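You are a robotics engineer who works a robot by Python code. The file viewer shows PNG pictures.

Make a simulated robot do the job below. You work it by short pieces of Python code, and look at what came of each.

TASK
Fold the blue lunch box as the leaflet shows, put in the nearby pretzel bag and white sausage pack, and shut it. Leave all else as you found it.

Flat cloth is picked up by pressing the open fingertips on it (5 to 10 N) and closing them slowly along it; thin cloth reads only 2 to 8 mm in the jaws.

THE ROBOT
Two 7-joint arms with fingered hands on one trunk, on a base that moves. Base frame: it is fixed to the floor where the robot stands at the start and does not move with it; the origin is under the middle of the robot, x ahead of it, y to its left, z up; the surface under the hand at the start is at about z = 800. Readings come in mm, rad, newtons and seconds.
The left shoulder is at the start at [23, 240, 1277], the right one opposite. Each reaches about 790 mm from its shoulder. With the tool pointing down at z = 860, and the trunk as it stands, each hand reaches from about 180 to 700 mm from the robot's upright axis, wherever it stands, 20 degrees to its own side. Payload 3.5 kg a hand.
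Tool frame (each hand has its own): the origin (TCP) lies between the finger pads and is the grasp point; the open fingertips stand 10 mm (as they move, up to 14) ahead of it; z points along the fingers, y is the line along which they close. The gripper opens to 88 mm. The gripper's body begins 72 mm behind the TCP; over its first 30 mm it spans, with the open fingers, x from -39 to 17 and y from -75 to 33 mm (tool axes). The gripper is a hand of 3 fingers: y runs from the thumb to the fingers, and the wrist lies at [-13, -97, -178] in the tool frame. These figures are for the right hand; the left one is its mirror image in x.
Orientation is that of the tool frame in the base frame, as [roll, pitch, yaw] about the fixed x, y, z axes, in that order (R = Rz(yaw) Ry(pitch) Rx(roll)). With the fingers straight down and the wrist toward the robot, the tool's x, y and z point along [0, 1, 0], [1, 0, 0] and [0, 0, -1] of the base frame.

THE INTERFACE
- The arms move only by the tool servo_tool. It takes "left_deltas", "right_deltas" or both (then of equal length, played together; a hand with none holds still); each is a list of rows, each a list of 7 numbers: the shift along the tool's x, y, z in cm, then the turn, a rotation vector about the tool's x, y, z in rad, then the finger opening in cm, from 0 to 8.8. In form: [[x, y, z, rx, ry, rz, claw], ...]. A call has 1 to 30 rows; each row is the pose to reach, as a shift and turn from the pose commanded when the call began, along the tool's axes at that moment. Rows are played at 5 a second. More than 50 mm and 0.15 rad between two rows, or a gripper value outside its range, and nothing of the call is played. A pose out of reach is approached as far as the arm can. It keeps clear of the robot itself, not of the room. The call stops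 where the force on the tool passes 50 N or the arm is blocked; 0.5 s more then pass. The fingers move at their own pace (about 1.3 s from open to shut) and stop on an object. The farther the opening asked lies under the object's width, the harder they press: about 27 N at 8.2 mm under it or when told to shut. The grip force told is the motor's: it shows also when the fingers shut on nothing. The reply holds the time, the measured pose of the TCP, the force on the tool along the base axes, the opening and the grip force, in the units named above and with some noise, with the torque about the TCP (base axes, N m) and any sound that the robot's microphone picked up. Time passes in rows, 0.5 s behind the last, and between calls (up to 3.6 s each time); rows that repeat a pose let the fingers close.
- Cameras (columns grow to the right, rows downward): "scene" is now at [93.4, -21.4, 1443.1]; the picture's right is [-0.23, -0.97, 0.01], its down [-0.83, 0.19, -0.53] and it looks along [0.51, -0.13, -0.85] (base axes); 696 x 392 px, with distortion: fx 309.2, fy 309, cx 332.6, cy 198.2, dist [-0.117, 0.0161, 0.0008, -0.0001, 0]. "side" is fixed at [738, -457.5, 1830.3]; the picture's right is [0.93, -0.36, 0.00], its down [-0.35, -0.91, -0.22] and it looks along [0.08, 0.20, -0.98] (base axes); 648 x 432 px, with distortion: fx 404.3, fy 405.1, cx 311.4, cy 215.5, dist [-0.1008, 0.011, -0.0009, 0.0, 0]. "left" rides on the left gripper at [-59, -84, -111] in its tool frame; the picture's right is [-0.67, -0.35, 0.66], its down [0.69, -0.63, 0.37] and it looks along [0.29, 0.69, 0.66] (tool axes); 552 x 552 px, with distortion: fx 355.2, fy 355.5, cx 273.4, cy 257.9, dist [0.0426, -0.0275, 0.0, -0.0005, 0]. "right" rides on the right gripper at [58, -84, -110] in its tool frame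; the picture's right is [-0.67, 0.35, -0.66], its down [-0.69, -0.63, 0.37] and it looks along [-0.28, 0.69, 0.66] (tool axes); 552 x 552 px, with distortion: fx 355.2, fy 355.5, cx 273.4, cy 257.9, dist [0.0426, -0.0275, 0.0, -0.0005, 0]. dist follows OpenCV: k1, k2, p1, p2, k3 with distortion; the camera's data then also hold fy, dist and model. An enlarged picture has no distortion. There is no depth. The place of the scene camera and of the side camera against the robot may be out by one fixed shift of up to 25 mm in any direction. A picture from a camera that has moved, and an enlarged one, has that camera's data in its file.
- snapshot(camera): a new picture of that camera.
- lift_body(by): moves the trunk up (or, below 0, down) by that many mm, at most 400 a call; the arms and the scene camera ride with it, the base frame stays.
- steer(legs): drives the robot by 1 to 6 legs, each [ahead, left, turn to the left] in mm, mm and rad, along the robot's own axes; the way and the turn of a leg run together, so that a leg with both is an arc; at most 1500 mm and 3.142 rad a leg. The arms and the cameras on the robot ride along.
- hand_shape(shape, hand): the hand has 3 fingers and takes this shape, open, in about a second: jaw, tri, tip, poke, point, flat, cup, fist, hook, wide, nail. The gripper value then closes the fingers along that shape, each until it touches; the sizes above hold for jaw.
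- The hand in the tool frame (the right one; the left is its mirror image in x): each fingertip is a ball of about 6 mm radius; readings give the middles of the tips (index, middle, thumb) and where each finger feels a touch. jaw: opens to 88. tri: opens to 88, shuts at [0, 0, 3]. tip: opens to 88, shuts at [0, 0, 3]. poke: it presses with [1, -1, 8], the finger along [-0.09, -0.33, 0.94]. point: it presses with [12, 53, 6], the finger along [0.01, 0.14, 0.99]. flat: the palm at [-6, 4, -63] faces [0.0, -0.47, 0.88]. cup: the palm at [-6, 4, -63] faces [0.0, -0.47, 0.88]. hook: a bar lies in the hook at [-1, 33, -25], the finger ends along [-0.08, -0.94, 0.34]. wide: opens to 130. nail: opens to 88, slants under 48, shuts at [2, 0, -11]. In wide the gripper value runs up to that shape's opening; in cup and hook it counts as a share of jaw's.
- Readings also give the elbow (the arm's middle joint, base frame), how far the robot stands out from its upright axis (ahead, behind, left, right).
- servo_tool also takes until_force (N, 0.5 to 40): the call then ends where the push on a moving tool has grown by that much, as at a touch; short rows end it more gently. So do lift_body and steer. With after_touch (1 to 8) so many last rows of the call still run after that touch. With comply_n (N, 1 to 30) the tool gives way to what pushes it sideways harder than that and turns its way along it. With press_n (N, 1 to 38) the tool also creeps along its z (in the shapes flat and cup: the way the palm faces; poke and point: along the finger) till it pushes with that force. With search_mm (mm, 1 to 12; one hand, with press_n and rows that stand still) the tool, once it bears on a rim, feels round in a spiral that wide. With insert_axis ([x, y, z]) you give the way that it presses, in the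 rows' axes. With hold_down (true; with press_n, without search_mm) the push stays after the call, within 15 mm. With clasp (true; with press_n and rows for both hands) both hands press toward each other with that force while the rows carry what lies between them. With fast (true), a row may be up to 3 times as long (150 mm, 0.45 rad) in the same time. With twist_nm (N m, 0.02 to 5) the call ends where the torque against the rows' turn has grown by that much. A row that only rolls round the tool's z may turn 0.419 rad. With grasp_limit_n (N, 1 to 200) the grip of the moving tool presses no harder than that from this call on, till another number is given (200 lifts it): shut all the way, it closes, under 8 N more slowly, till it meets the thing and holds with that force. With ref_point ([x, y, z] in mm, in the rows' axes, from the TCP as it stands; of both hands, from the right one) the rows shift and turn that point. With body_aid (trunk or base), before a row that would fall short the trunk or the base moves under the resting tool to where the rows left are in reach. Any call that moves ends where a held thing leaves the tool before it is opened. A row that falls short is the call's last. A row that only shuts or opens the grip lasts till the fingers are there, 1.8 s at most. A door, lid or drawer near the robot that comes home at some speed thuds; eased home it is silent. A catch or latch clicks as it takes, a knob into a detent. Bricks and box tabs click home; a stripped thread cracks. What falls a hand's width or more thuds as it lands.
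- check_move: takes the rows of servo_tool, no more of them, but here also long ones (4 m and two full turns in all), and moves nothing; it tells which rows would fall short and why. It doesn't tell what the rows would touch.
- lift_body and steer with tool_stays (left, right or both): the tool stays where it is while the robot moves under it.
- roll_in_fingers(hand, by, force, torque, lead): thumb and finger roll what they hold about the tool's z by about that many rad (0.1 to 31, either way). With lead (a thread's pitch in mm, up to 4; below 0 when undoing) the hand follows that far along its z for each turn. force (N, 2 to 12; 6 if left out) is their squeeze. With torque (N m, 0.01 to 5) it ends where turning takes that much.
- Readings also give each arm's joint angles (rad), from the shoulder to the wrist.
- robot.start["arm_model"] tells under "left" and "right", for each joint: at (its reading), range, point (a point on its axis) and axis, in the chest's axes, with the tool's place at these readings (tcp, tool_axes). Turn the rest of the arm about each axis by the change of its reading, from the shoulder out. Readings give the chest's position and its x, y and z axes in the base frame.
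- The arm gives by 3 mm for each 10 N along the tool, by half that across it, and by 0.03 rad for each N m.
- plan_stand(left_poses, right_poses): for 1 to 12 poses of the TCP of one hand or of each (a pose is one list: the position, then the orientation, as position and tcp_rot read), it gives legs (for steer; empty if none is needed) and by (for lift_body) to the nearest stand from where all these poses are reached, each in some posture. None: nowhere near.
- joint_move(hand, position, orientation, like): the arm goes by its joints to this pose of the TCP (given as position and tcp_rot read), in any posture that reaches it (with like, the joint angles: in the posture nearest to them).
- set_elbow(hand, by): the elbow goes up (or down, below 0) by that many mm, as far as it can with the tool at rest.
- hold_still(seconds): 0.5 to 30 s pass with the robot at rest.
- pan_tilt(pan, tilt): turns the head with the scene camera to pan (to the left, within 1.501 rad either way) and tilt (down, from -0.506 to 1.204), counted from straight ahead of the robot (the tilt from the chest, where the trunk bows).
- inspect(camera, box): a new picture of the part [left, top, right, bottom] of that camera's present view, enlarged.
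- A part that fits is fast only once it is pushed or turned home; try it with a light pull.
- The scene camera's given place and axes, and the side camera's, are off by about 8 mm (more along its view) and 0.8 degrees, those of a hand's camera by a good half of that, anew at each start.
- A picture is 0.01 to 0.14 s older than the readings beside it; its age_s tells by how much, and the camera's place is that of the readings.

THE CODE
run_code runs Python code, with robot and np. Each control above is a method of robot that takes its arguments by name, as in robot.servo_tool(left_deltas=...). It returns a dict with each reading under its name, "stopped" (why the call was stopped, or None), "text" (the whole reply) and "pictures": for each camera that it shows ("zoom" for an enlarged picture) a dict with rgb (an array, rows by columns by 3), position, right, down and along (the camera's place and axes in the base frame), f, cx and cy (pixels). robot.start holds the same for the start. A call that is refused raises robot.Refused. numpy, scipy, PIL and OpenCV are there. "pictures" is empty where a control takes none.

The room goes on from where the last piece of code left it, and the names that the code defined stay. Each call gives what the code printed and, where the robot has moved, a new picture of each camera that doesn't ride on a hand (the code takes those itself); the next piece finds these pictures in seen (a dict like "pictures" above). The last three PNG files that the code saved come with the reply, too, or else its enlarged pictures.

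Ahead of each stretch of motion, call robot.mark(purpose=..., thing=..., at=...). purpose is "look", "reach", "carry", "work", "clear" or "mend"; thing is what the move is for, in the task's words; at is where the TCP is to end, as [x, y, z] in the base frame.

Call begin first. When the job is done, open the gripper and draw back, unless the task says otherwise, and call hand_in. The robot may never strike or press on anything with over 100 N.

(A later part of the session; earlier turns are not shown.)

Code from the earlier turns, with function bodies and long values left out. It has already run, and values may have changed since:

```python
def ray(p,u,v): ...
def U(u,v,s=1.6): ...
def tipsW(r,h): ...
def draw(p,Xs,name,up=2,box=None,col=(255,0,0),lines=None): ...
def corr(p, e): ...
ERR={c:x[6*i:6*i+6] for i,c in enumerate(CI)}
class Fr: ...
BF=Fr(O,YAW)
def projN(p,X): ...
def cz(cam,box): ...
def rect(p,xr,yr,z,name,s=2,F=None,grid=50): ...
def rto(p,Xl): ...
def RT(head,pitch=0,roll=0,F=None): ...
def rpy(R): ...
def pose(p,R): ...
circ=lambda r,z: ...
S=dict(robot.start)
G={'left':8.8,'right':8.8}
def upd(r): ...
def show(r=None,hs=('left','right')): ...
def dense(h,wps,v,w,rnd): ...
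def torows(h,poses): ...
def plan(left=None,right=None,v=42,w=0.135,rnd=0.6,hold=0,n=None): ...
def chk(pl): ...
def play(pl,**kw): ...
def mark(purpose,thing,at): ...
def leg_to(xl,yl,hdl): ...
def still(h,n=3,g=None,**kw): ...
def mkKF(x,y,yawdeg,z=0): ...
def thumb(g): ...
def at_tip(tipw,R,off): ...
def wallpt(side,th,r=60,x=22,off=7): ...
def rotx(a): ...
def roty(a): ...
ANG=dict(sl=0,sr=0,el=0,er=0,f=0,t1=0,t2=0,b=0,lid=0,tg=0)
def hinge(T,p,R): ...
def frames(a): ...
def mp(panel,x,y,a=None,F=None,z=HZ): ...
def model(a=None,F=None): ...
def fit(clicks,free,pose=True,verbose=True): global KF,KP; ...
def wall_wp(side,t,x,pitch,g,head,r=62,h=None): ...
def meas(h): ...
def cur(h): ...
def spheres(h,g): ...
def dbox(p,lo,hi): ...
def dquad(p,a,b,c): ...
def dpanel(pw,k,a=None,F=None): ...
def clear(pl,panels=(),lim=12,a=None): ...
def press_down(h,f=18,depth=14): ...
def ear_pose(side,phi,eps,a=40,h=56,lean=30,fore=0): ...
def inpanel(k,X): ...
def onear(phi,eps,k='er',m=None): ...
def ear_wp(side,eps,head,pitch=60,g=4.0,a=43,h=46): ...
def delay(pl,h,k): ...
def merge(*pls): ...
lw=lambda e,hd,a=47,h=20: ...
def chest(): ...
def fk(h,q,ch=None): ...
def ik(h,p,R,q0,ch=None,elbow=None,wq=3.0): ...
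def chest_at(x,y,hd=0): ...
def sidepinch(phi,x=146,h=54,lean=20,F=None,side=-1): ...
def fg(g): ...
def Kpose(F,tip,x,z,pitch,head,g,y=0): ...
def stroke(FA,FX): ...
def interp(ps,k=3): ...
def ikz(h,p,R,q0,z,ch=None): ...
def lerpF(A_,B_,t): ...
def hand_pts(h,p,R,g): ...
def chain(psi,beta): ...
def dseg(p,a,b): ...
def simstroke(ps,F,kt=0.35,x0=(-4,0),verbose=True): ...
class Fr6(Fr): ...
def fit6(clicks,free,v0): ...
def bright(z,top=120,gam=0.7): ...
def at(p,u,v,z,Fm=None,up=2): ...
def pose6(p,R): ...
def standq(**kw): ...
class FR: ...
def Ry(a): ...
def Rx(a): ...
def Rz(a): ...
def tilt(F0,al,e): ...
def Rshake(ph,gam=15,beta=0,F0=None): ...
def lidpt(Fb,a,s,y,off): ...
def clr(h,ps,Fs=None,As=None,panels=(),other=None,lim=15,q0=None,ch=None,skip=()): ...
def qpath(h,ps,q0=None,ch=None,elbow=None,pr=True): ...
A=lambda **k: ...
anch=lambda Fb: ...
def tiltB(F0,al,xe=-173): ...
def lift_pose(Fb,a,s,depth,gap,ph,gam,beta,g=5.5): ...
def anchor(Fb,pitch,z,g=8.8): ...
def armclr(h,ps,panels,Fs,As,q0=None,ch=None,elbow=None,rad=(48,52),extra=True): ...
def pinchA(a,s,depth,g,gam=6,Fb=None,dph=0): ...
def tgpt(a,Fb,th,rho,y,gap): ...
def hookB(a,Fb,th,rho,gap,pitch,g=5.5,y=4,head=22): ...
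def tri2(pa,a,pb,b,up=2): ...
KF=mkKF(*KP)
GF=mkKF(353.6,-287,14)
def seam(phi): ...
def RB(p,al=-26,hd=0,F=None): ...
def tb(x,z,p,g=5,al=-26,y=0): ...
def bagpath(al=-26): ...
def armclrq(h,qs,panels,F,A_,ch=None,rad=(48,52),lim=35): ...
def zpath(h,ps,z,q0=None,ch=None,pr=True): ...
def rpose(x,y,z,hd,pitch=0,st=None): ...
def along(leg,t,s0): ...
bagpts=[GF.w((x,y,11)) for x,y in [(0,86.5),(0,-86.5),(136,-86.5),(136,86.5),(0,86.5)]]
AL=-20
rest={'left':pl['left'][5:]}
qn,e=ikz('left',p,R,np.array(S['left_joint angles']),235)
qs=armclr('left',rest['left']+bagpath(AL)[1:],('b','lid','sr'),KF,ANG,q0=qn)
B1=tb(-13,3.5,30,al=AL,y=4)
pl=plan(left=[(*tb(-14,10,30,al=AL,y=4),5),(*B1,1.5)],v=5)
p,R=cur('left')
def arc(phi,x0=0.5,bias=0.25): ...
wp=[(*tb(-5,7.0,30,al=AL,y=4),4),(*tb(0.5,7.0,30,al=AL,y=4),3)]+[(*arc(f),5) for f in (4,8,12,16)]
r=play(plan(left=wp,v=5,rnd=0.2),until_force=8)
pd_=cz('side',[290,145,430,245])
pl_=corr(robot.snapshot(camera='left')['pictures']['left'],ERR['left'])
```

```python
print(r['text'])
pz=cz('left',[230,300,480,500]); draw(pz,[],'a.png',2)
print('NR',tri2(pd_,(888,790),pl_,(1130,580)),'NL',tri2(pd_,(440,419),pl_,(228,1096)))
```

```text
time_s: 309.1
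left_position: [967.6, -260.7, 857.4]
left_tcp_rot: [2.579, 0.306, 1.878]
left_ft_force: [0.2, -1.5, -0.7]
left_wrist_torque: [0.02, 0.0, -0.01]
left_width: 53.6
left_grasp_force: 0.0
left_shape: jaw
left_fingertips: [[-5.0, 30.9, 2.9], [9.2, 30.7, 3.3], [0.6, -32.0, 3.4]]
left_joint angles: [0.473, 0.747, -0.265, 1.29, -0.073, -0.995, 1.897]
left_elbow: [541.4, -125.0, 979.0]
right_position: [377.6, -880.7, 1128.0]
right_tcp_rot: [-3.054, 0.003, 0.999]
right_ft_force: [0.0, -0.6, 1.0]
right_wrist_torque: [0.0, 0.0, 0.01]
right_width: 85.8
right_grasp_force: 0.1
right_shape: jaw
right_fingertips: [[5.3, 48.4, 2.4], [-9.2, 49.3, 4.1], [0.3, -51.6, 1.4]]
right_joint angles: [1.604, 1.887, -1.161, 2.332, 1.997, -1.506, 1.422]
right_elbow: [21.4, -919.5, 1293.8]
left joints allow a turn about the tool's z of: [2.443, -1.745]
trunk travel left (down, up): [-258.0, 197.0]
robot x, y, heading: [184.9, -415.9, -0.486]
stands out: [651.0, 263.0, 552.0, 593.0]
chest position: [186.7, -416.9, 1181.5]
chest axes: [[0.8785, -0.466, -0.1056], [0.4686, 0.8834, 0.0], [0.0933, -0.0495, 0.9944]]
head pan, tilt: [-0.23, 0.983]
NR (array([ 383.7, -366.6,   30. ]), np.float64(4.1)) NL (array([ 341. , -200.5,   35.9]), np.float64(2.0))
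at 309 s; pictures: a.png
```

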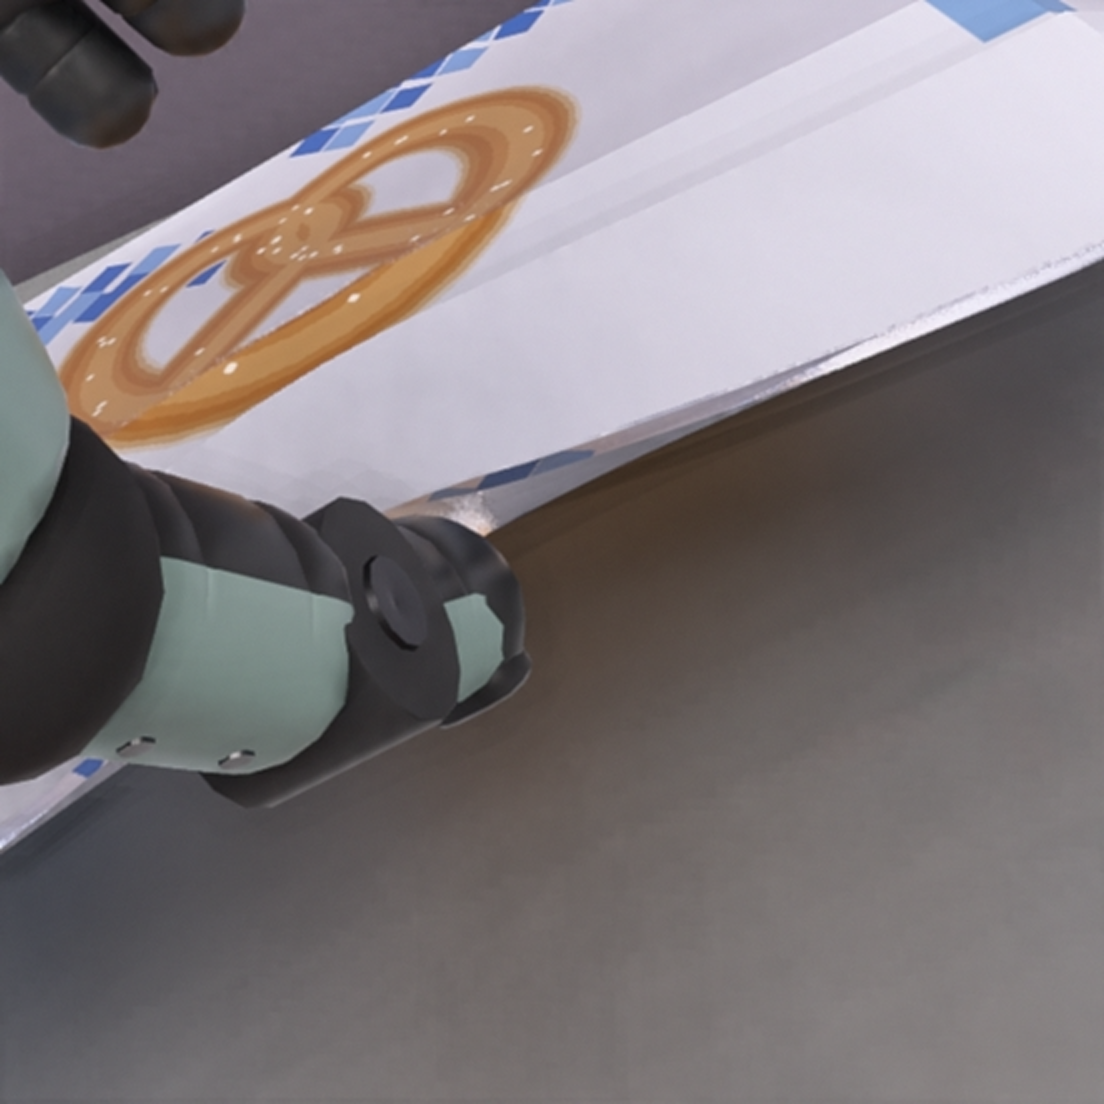

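```python
wp=[(*arc(f,x0=1.5,bias=0.2),9) for f in (22,28,35,42,48)]
mark('work','pretzel bag',wp[-1][0])
r=play(plan(left=wp,v=9,rnd=0.2)); show(r,('left',))
print(GF.l(tipsW(S,'left')).round(1))
pd_=cz('side',[300,135,440,235]); draw(pd_,list(tipsW(S,'left')),'a.png',2,lines=[bagpts])
pl_=corr(robot.snapshot(camera='left')['pictures']['left'],ERR['left']); draw(pl_,list(tipsW(S,'left')),'b.png',2)
```

```text
| left joints allow a turn about the tool's z of: [1.92, -1.571]
left tcp [ 433.8 -261.5  113.9] y [0.83 0.2  0.53] z [ 0.56 -0.21 -0.8 ] F [ 0.   0.2 -0.4] w 48.7 g 0.0 elbow [ 34. -41. 214.]
   tips [[461.2, -260.7, 129.2], [460.5, -247.2, 124.8], [409.0, -268.0, 95.0]] q [0.59, 0.85, -0.27, 1.21, 0.07, -0.95, 1.76]
t 311.5 robot [-409.5 -236.5] -41.6 chest [-408. -239.  381.]
[[110.7  -0.5 129.2]
 [113.4  12.7 124.8]
 [ 58.3   5.1  95. ]]
at 312 s; pictures: scene, side, a.png, b.png
```

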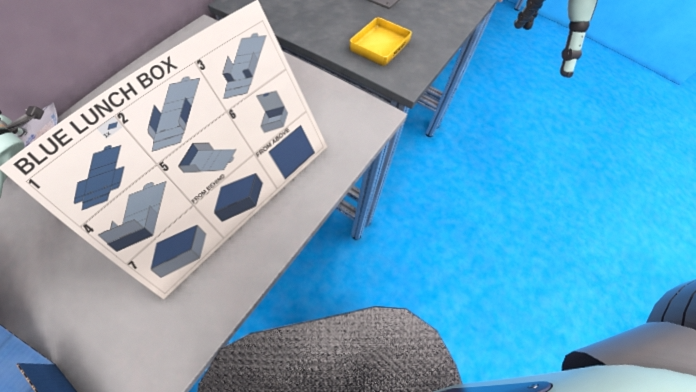

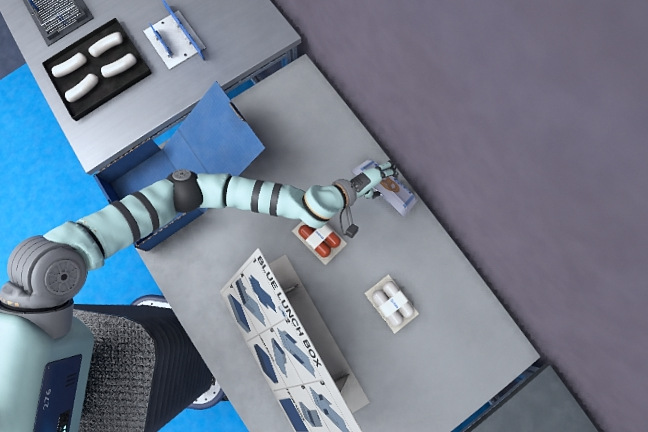

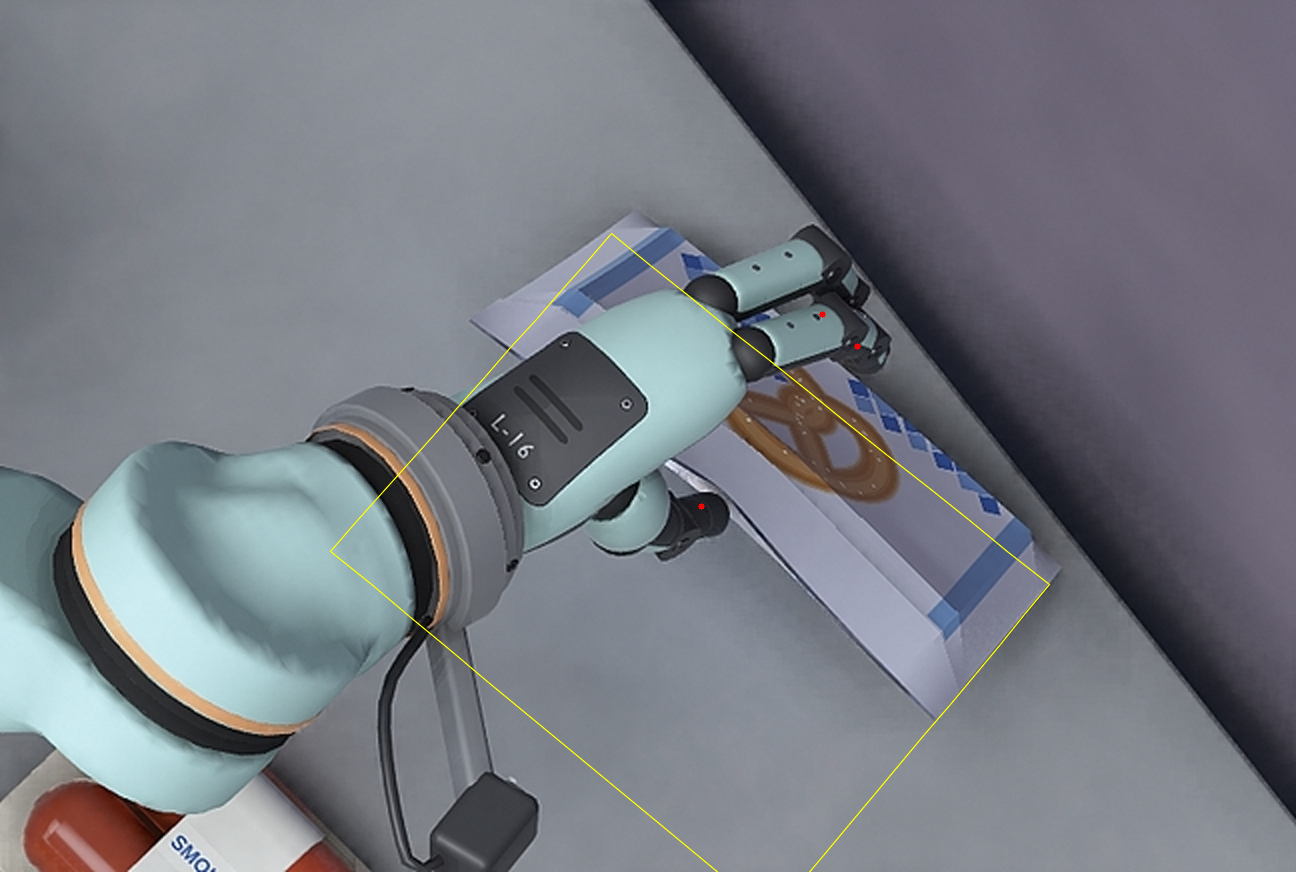

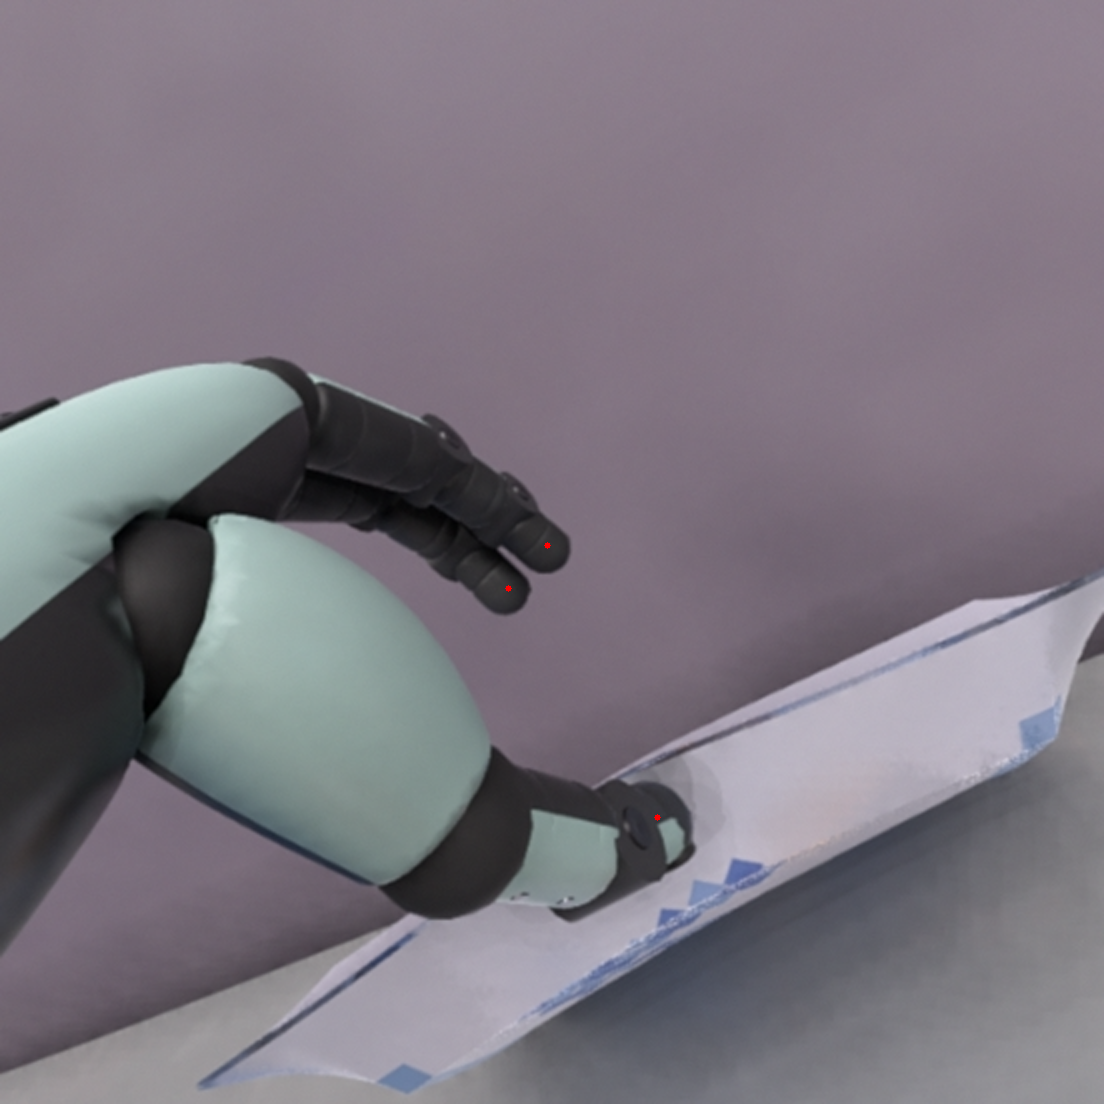

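```python
nl=tri2(pd_,(470,321),pl_,(200,1086)); print(nl, GF.l(BF.w(nl[0])))
print(at(pd_,636,212,3,GF),at(pd_,1060,570,3,GF),at(pd_,933,719,nl[0][2],GF))
p,R=cur('left'); t0=GF.l(p+R@thumb(5)); print(t0)
s=seam(54); T1=np.array([s[0]+1.5+54*.2,s[2]-5.5]); d=np.array([np.cos(np.radians(60)),-np.sin(np.radians(60))]); T2=T1+d*44; print(T1,T2)
wp=[(*tb(T1[0],T1[1],32,al=AL,y=4),7),(*tb(T2[0],T2[1],32,al=AL,y=4),8)]
pl=plan(left=wp,v=8,rnd=0.2); print(chk(pl)); qs=armclr('left',pl['left'],('b','lid','sr'),KF,ANG); print(qs[-1].round(2))
```

```text
(array([ 386.7, -187.4,   99.4]), np.float64(2.2)) [56.212 88.634 99.4  ]
[149.671  85.998   3.   ] [144.817 -86.583   3.   ] [ 51.242 -82.386  99.4  ]
[58.552  4.789 96.003]
[ 70.861 104.526] [92.861 66.421]
every row is in reach
left fingertips at the last pose, as now bent (base frame): [[1068.0, -216.0, 902.0], [1065.0, -204.0, 898.0], [1019.0, -237.0, 867.0]]
left arm near: {}
[ 0.7   0.8  -0.33  0.9  -0.09 -0.71  1.8 ]
at 312 s; pictures: scene, side
```

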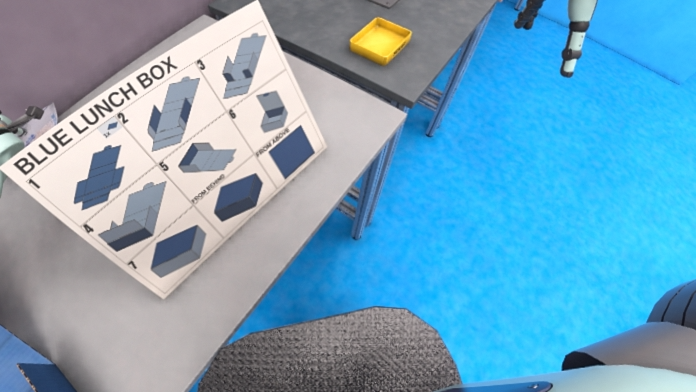

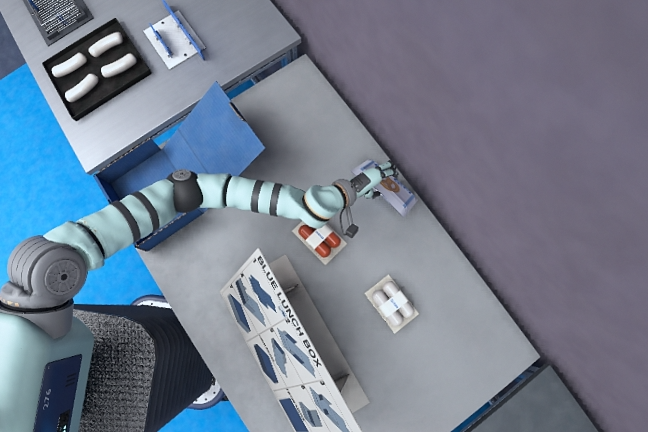

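```python
mark('reach','pretzel bag',wp[-1][0])
r=play(pl); show(r,('left',))
print(GF.l(tipsW(S,'left')).round(1))
pd_=cz('side',[300,135,440,235]); draw(pd_,list(tipsW(S,'left')),'a.png',2,lines=[bagpts])
pl_=corr(robot.snapshot(camera='left')['pictures']['left'],ERR['left']); draw(pl_,list(tipsW(S,'left')),'b.png',2)
```

```text
| left joints allow a turn about the tool's z of: [1.222, -0.873]
left tcp [ 466.4 -254.4   83.2] y [0.82 0.2  0.53] z [ 0.56 -0.22 -0.8 ] F [-0.1 -0.2  0. ] w 48.7 g 0.0 elbow [ 45. -75. 223.]
   tips [[493.7, -253.6, 98.7], [493.1, -240.1, 94.1], [442.0, -261.6, 65.0]] q [0.7, 0.8, -0.31, 0.9, -0.08, -0.71, 1.78]
t 313.7 robot [-409.5 -236.5] -41.6 chest [-408. -239.  381.]
[[144.1  -1.5  98.7]
 [146.7  11.7  94.1]
 [ 91.9   3.3  65. ]]
at 314 s; pictures: scene, side, a.png, b.png
```

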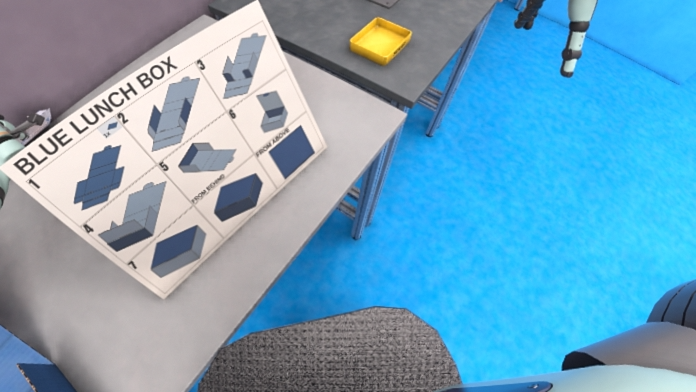

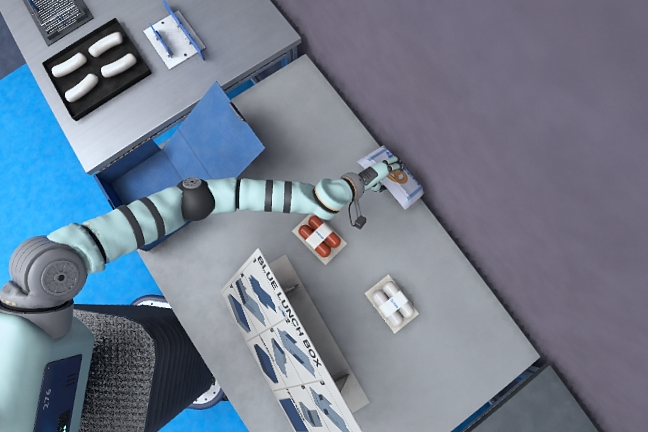

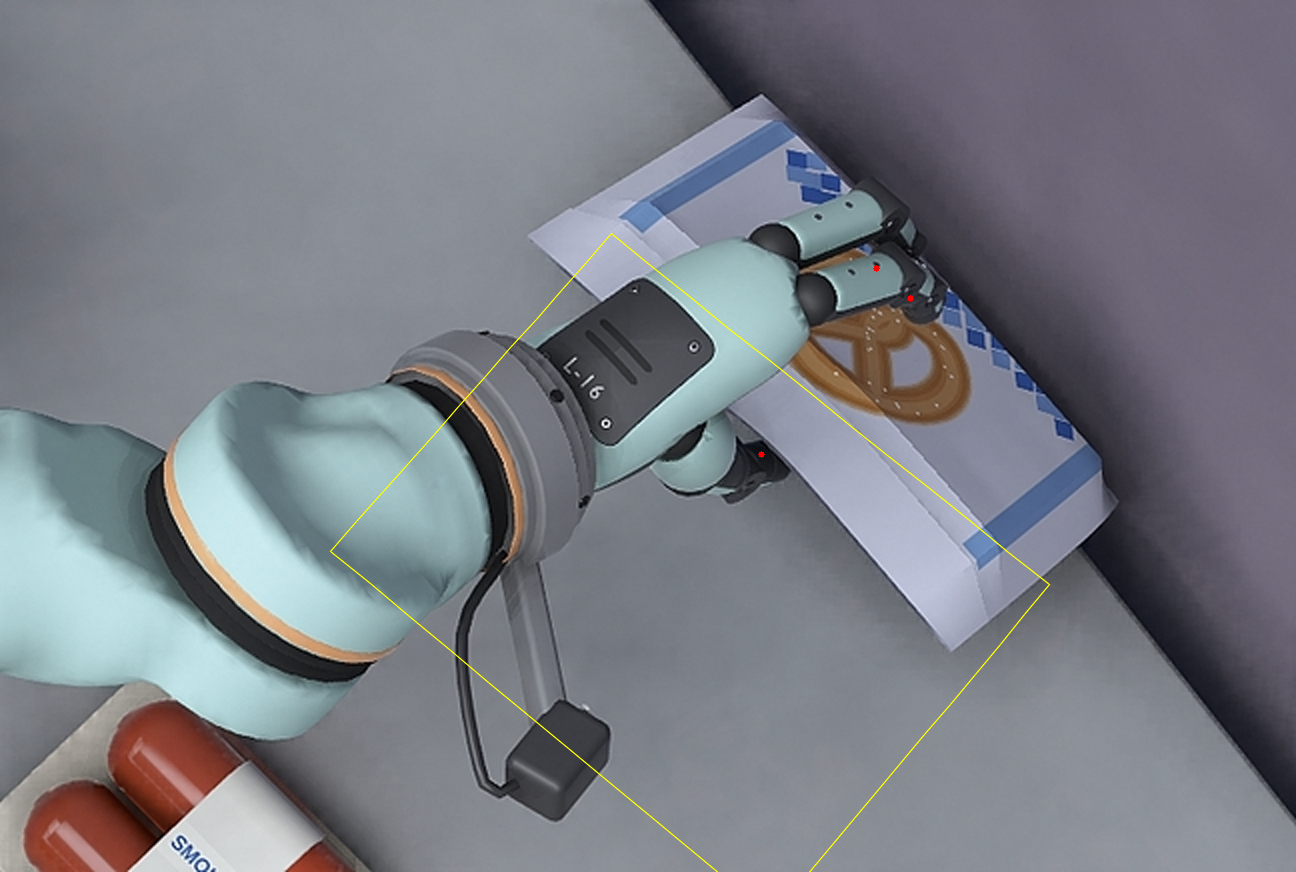

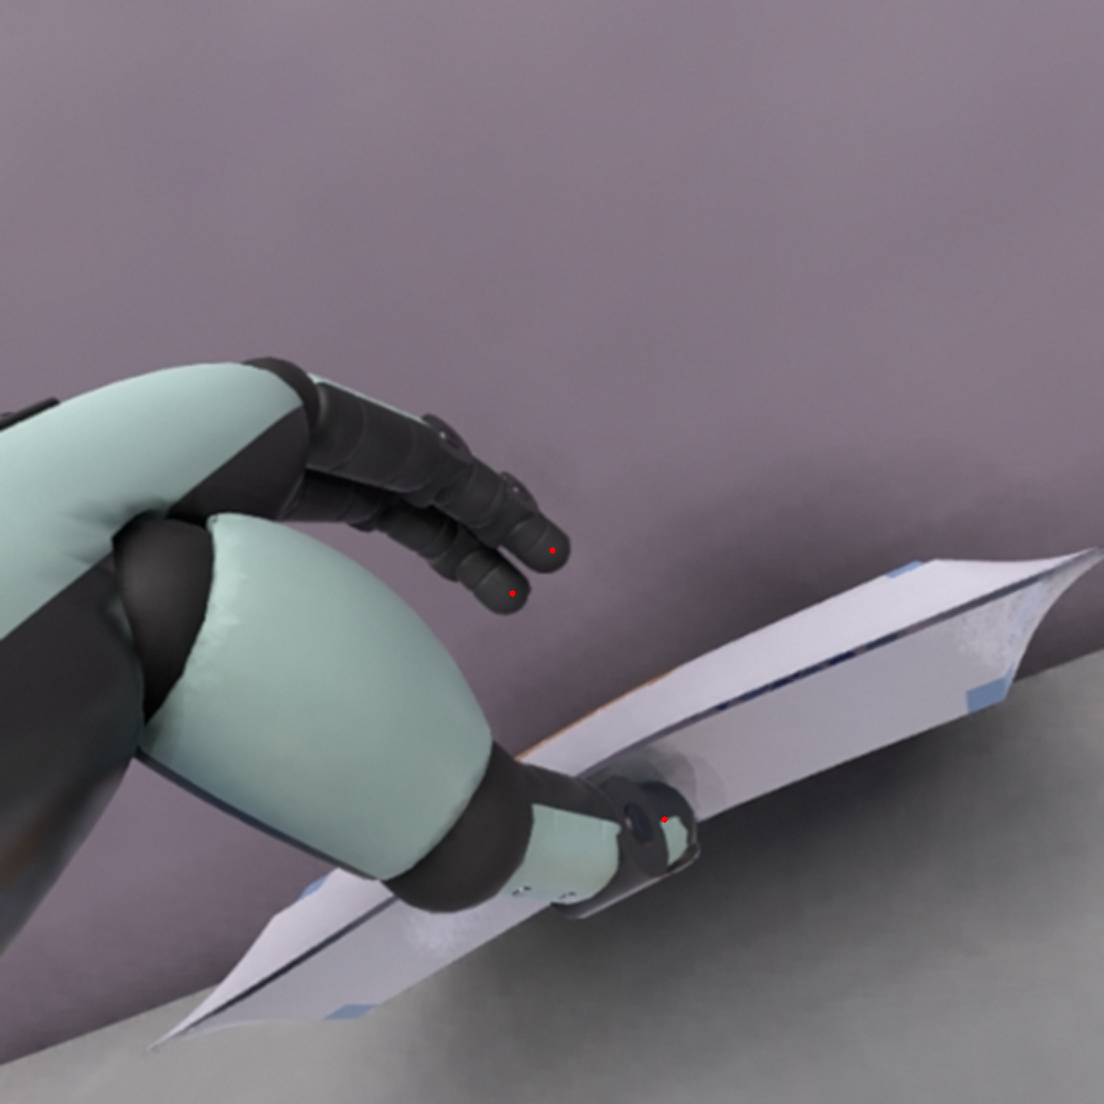

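```python
p,R=cur('left')
NL=BF.w(tri2(pd_,(529,237),pl_,(150,1050))[0]); NR=BF.w(tri2(pd_,(953,650),pl_,(1100,550))[0])
print(tri2(pd_,(529,237),pl_,(150,1050)),tri2(pd_,(953,650),pl_,(1100,550)),np.linalg.norm(NL-NR))
def onray(pic,uv,P,d):
    o,v=ray(pic,*U(*uv,2)); v=v/np.linalg.norm(v); b=v@(o-P); c=(o-P)@(o-P)-d*d; s=np.sqrt(max(b*b-c,0)); return o+v*(-b+s)
FL=onray(pd_,(762,95),NL,136); FRr=onray(pd_,(1120,502),NR,136)
for n,X in(('NL',NL),('NR',NR),('FL',FL),('FR',FRr),('nearmid',(NL+NR)/2),('farmid',(FL+FRr)/2)): print(n,BF.l(X).round(1),'GF',GF.l(X).round(1),'tool',((X-p)@R).round(1))
print('table back edge',at(pd_,650,0,0),at(pd_,730,100,0),at(pd_,1085,555,0),at(pd_,1295,810,0))
pz=cz('left',[200,300,450,520]); draw(pz,[],'a.png',2)
pd2=cz('side',[345,135,435,215]); draw(pd2,list(tipsW(S,'left')),'b.png',2)
print(r['text'][:600])
```

```text
(array([ 422.6, -171.4,   76.2]), np.float64(1.5)) (array([ 448.6, -340.8,   73.5]), np.float64(5.1)) 171.40492991743267
NL [ 422.6 -171.4   76.2] GF [94.9 95.5 76.2] tool [ 83.4 -23.  -37. ]
NR [ 448.6 -340.8   73.5] GF [ 79.2 -75.2  73.5] tool [-78.9 -37.3  16.3]
FL [ 535.2 -158.5    1.1] GF [207.4  80.8   1.1] tool [112.4  32.8  83.6]
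FR [ 551.1 -328.5  -15. ] GF [181.6 -88.  -15. ] tool [-46.1   3.  142. ]
nearmid [ 435.6 -256.1   74.9] GF [87.  10.1 74.9] tool [  2.3 -30.1 -10.4]
farmid [ 543.2 -243.5   -6.9] GF [194.5  -3.6  -6.9] tool [ 33.1  17.9 112.8]
table back edge [ 525.948 -111.686    0.   ] [ 526.294 -153.694    0.   ] [ 525.525 -336.496    0.   ] [ 527.872 -436.337    0.   ]
time_s: 313.7
left_position: [1039.8, -224.3, 884.2]
left_tcp_rot: [2.556, 0.296, 1.861]
left_ft_force: [-0.1, -0.2, 0.0]
left_wrist_torque: [0.02, 0.01, 0.0]
left_width: 48.7
left_grasp_force: 0.0
left_shape: jaw
left_fingertips: [[-5.0, 30.9, 2.9], [9.2, 30.7, 3.3], [-0.4, -31.2, 2.3]]
left_joint angles: [0.695, 0.803, -0.314, 0.904, -0.079, -0.709, 1.78]
left_elbow: [587.7, -150.9, 1024.2]
right_position: [377.9, -880.7, 1127.9]
right_tcp_rot: [-3.054, 0.003, 0.999]
right_ft_force: [-0.2, 0.8, 0.3]
right_wrist_torque: [0.01, 0.02, -0.01]
right_width: 85.8
right_grasp_force: 0.1
right_shape:
at 314 s; pictures: a.png, b.png
```

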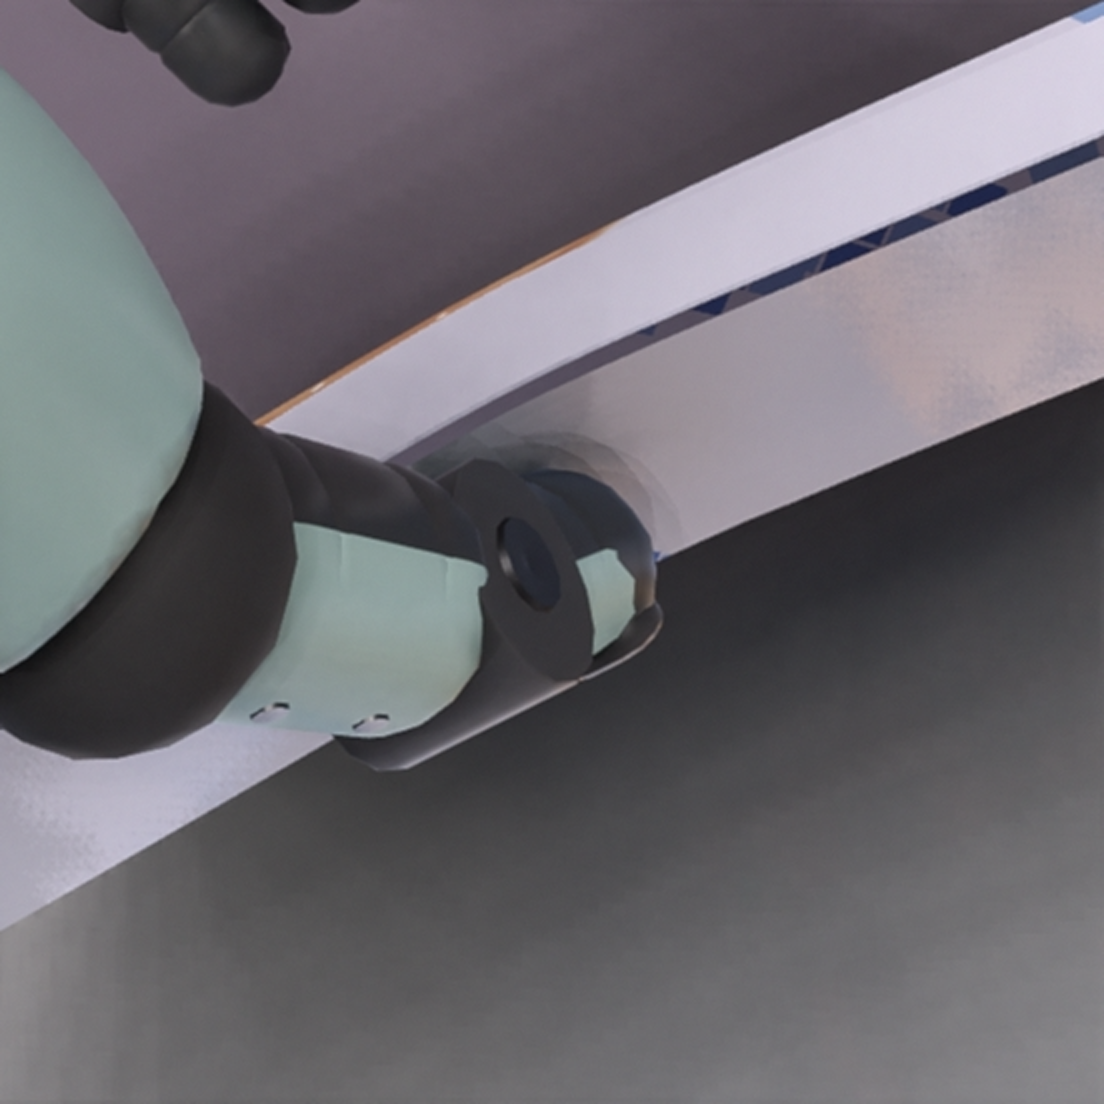

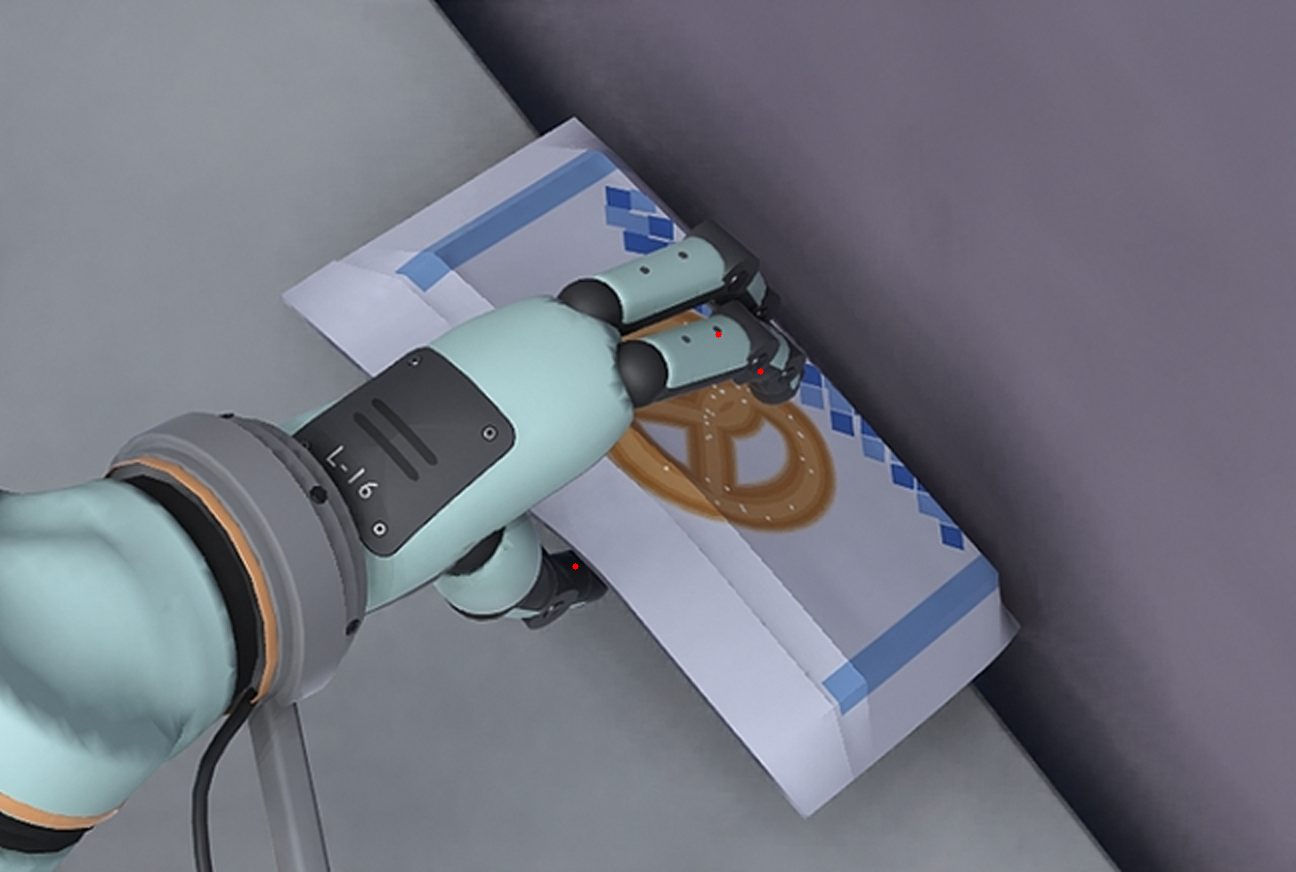

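```python
p,R=cur('left')
mark('reach','pretzel bag',p-23*R[:,1])
rows=[[0,-dy/10,0,0,0,0,g] for dy,g in [(3,5.0),(7,4.3),(11,3.5),(15,2.7),(18.5,1.9),(21,1.2),(22.5,0.6),(23,0),(23,0),(23,0)]]
r=upd(robot.servo_tool(left_deltas=rows,grasp_limit_n=12)); G['left']=0; show(r,('left',))
print(GF.l(tipsW(S,'left')).round(1), S['left_fingertips'])
pd_=cz('side',[335,135,445,225]); draw(pd_,list(tipsW(S,'left')),'a.png',2)
pl_=corr(robot.snapshot(camera='left')['pictures']['left'],ERR['left']); draw(pl_,list(tipsW(S,'left')),'b.png',2)
```

```text
| left_mean force: [0.12, 0.06, 0.18]
 | right_mean force: [0.05, 0.2, 0.27]
 | left joints allow a turn about the tool's z of: [1.396, -1.222]
left tcp [ 449.4 -259.3   73. ] y [0.82 0.2  0.53] z [ 0.56 -0.21 -0.8 ] F [-0.4 -0.   0.3] w 5.3 g 12.2 elbow [ 37. -66. 208.]
   tips [[456.2, -263.1, 76.8], [458.3, -250.4, 73.1], [445.8, -258.4, 67.0]] q [0.64, 0.78, -0.29, 0.99, -0.11, -0.77, 1.82]
t 317.1 robot [-409.5 -236.5] -41.6 chest [-408. -239.  381.]
[[105.3  -1.7  76.8]
 [110.5  10.2  73.1]
 [ 96.4   5.5  67. ]] [[-5.1, 6.8, 1.6], [8.1, 9.2, 3.0], [2.8, -6.0, 2.5]]
at 318 s; pictures: scene, side, a.png, b.png
```

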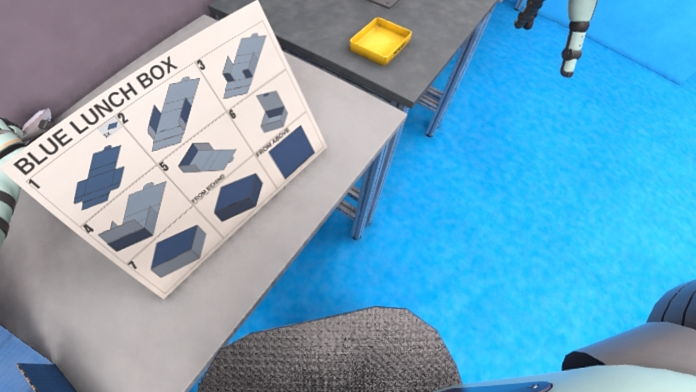

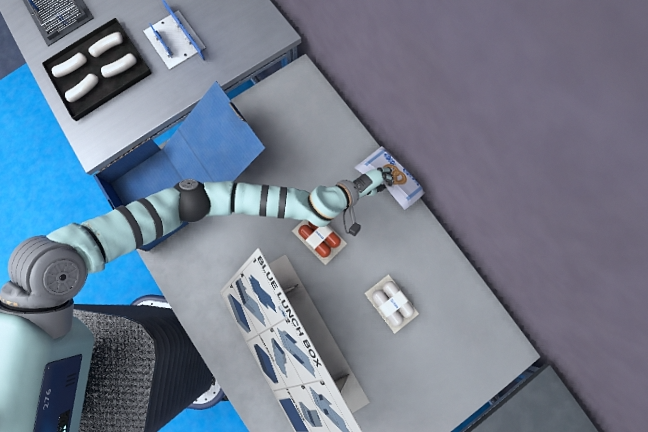

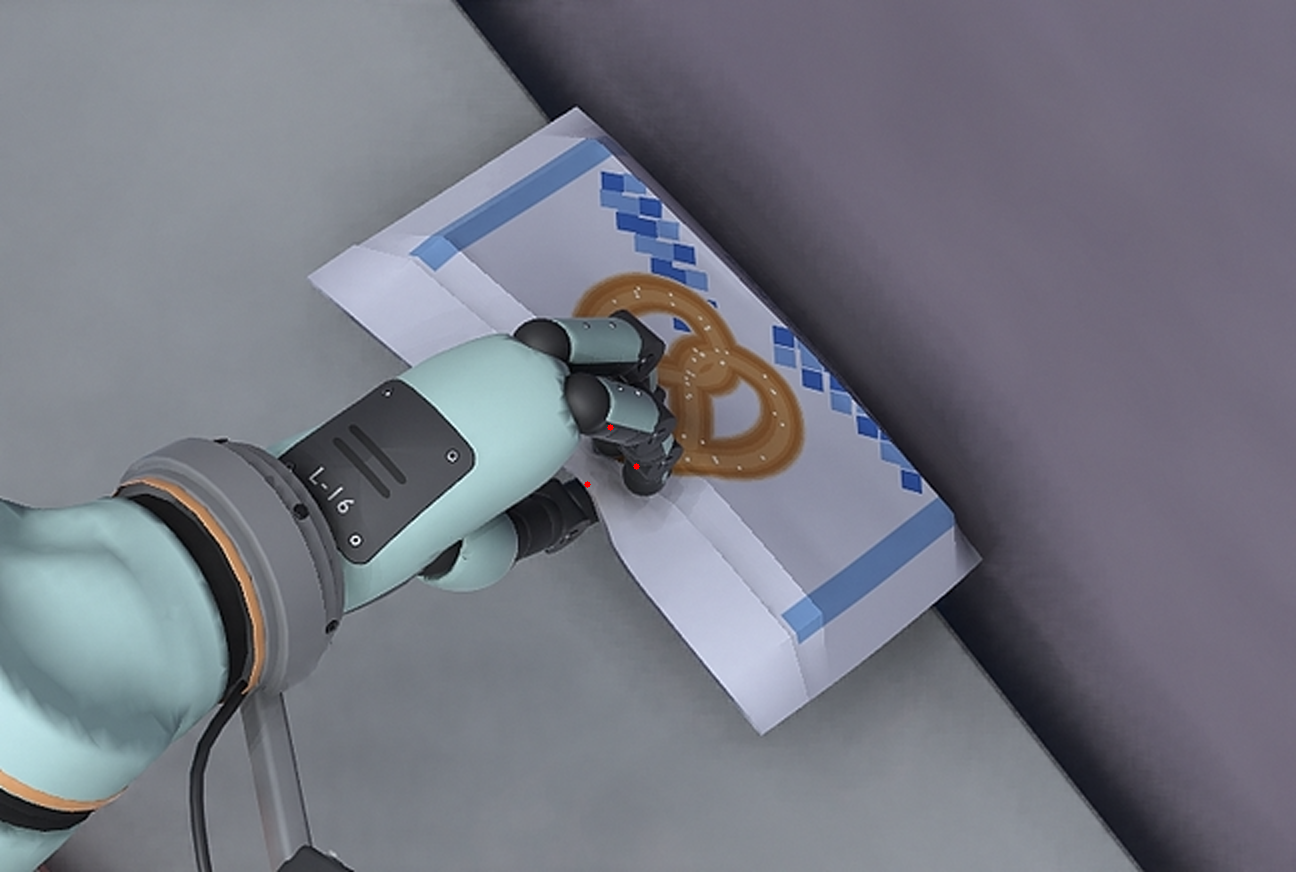

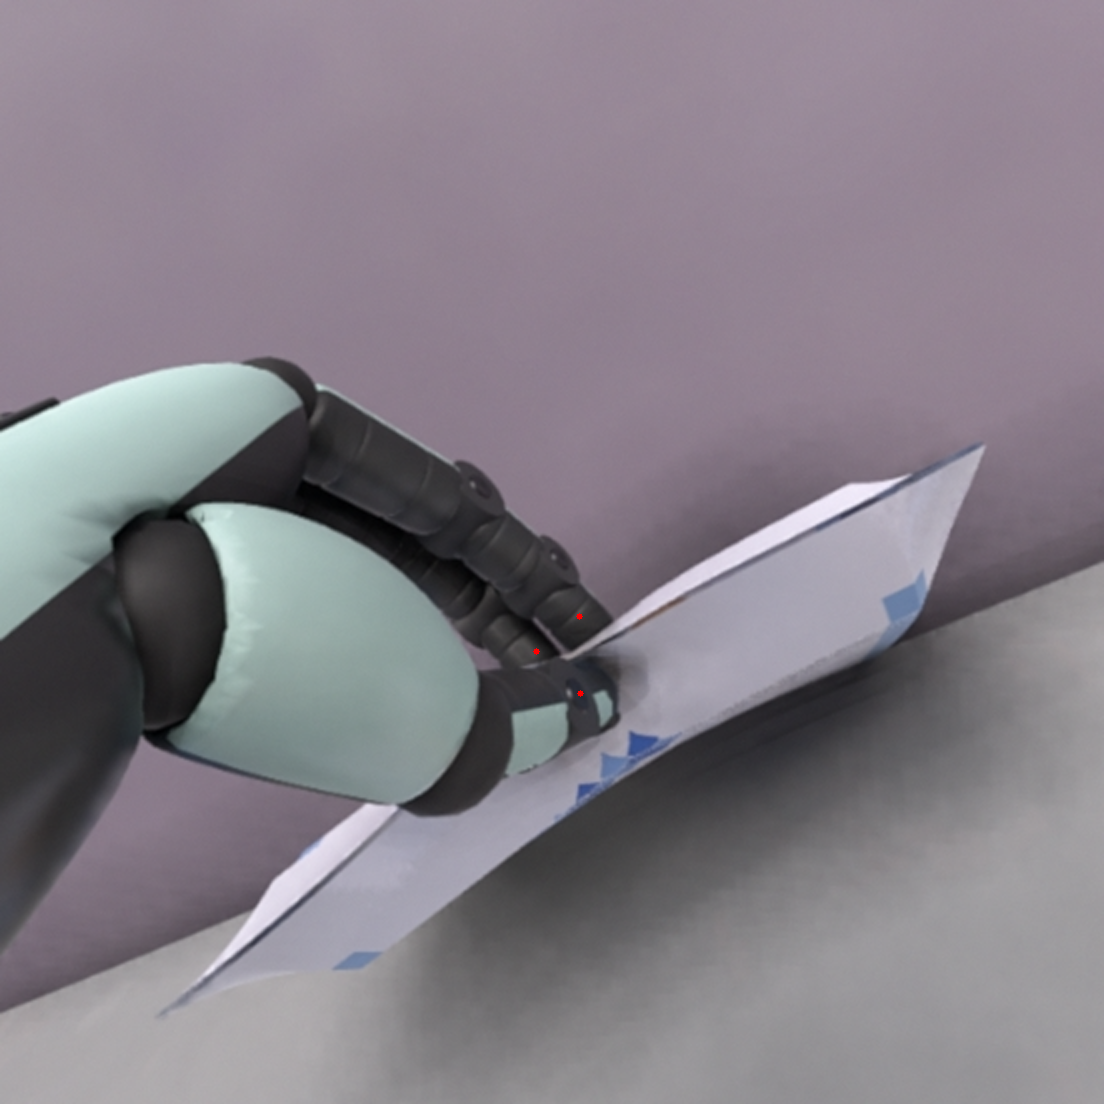

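```python
p,R=cur('left')
W1=(BF.w((420,-260,95)),R,0,10); W2=(BF.w((378,-240,118)),RB(26,-19,-6),0,14)
pl=plan(left=[W1,W2],v=12); clr('left',pl['left'],KF,ANG,(),lim=35,skip=()); qs=armclr('left',pl['left'],('b','lid','sr'),KF,ANG)
mark('carry','pretzel bag',W2[0])
r=play(pl); show(r,('left',))
pd_=cz('side',[315,135,435,235]); draw(pd_,list(tipsW(S,'left')),'a.png',2)
pl_=corr(robot.snapshot(camera='left')['pictures']['left'],ERR['left']); draw(pl_,list(tipsW(S,'left')),'b.png',2)
```

```text
left 9 near: {}
left arm near: {}
 | left joints allow a turn about the tool's z of: [2.443, -2.094]
left tcp [ 378.2 -240.9  117.1] y [0.89 0.13 0.44] z [ 0.46 -0.27 -0.85] F [ 0.6 -0.6 -1.3] w 5.3 g 11.2 elbow [ 14.  22. 218.]
   tips [[386.1, -245.3, 118.6], [388.6, -231.8, 116.3], [374.1, -241.5, 113.1]] q [0.38, 0.97, -0.2, 1.53, 0.33, -1.06, 1.71]
t 319.9 robot [-409.5 -236.5] -41.6 chest [-408. -238.  381.]
at 321 s; pictures: scene, side, a.png, b.png
```

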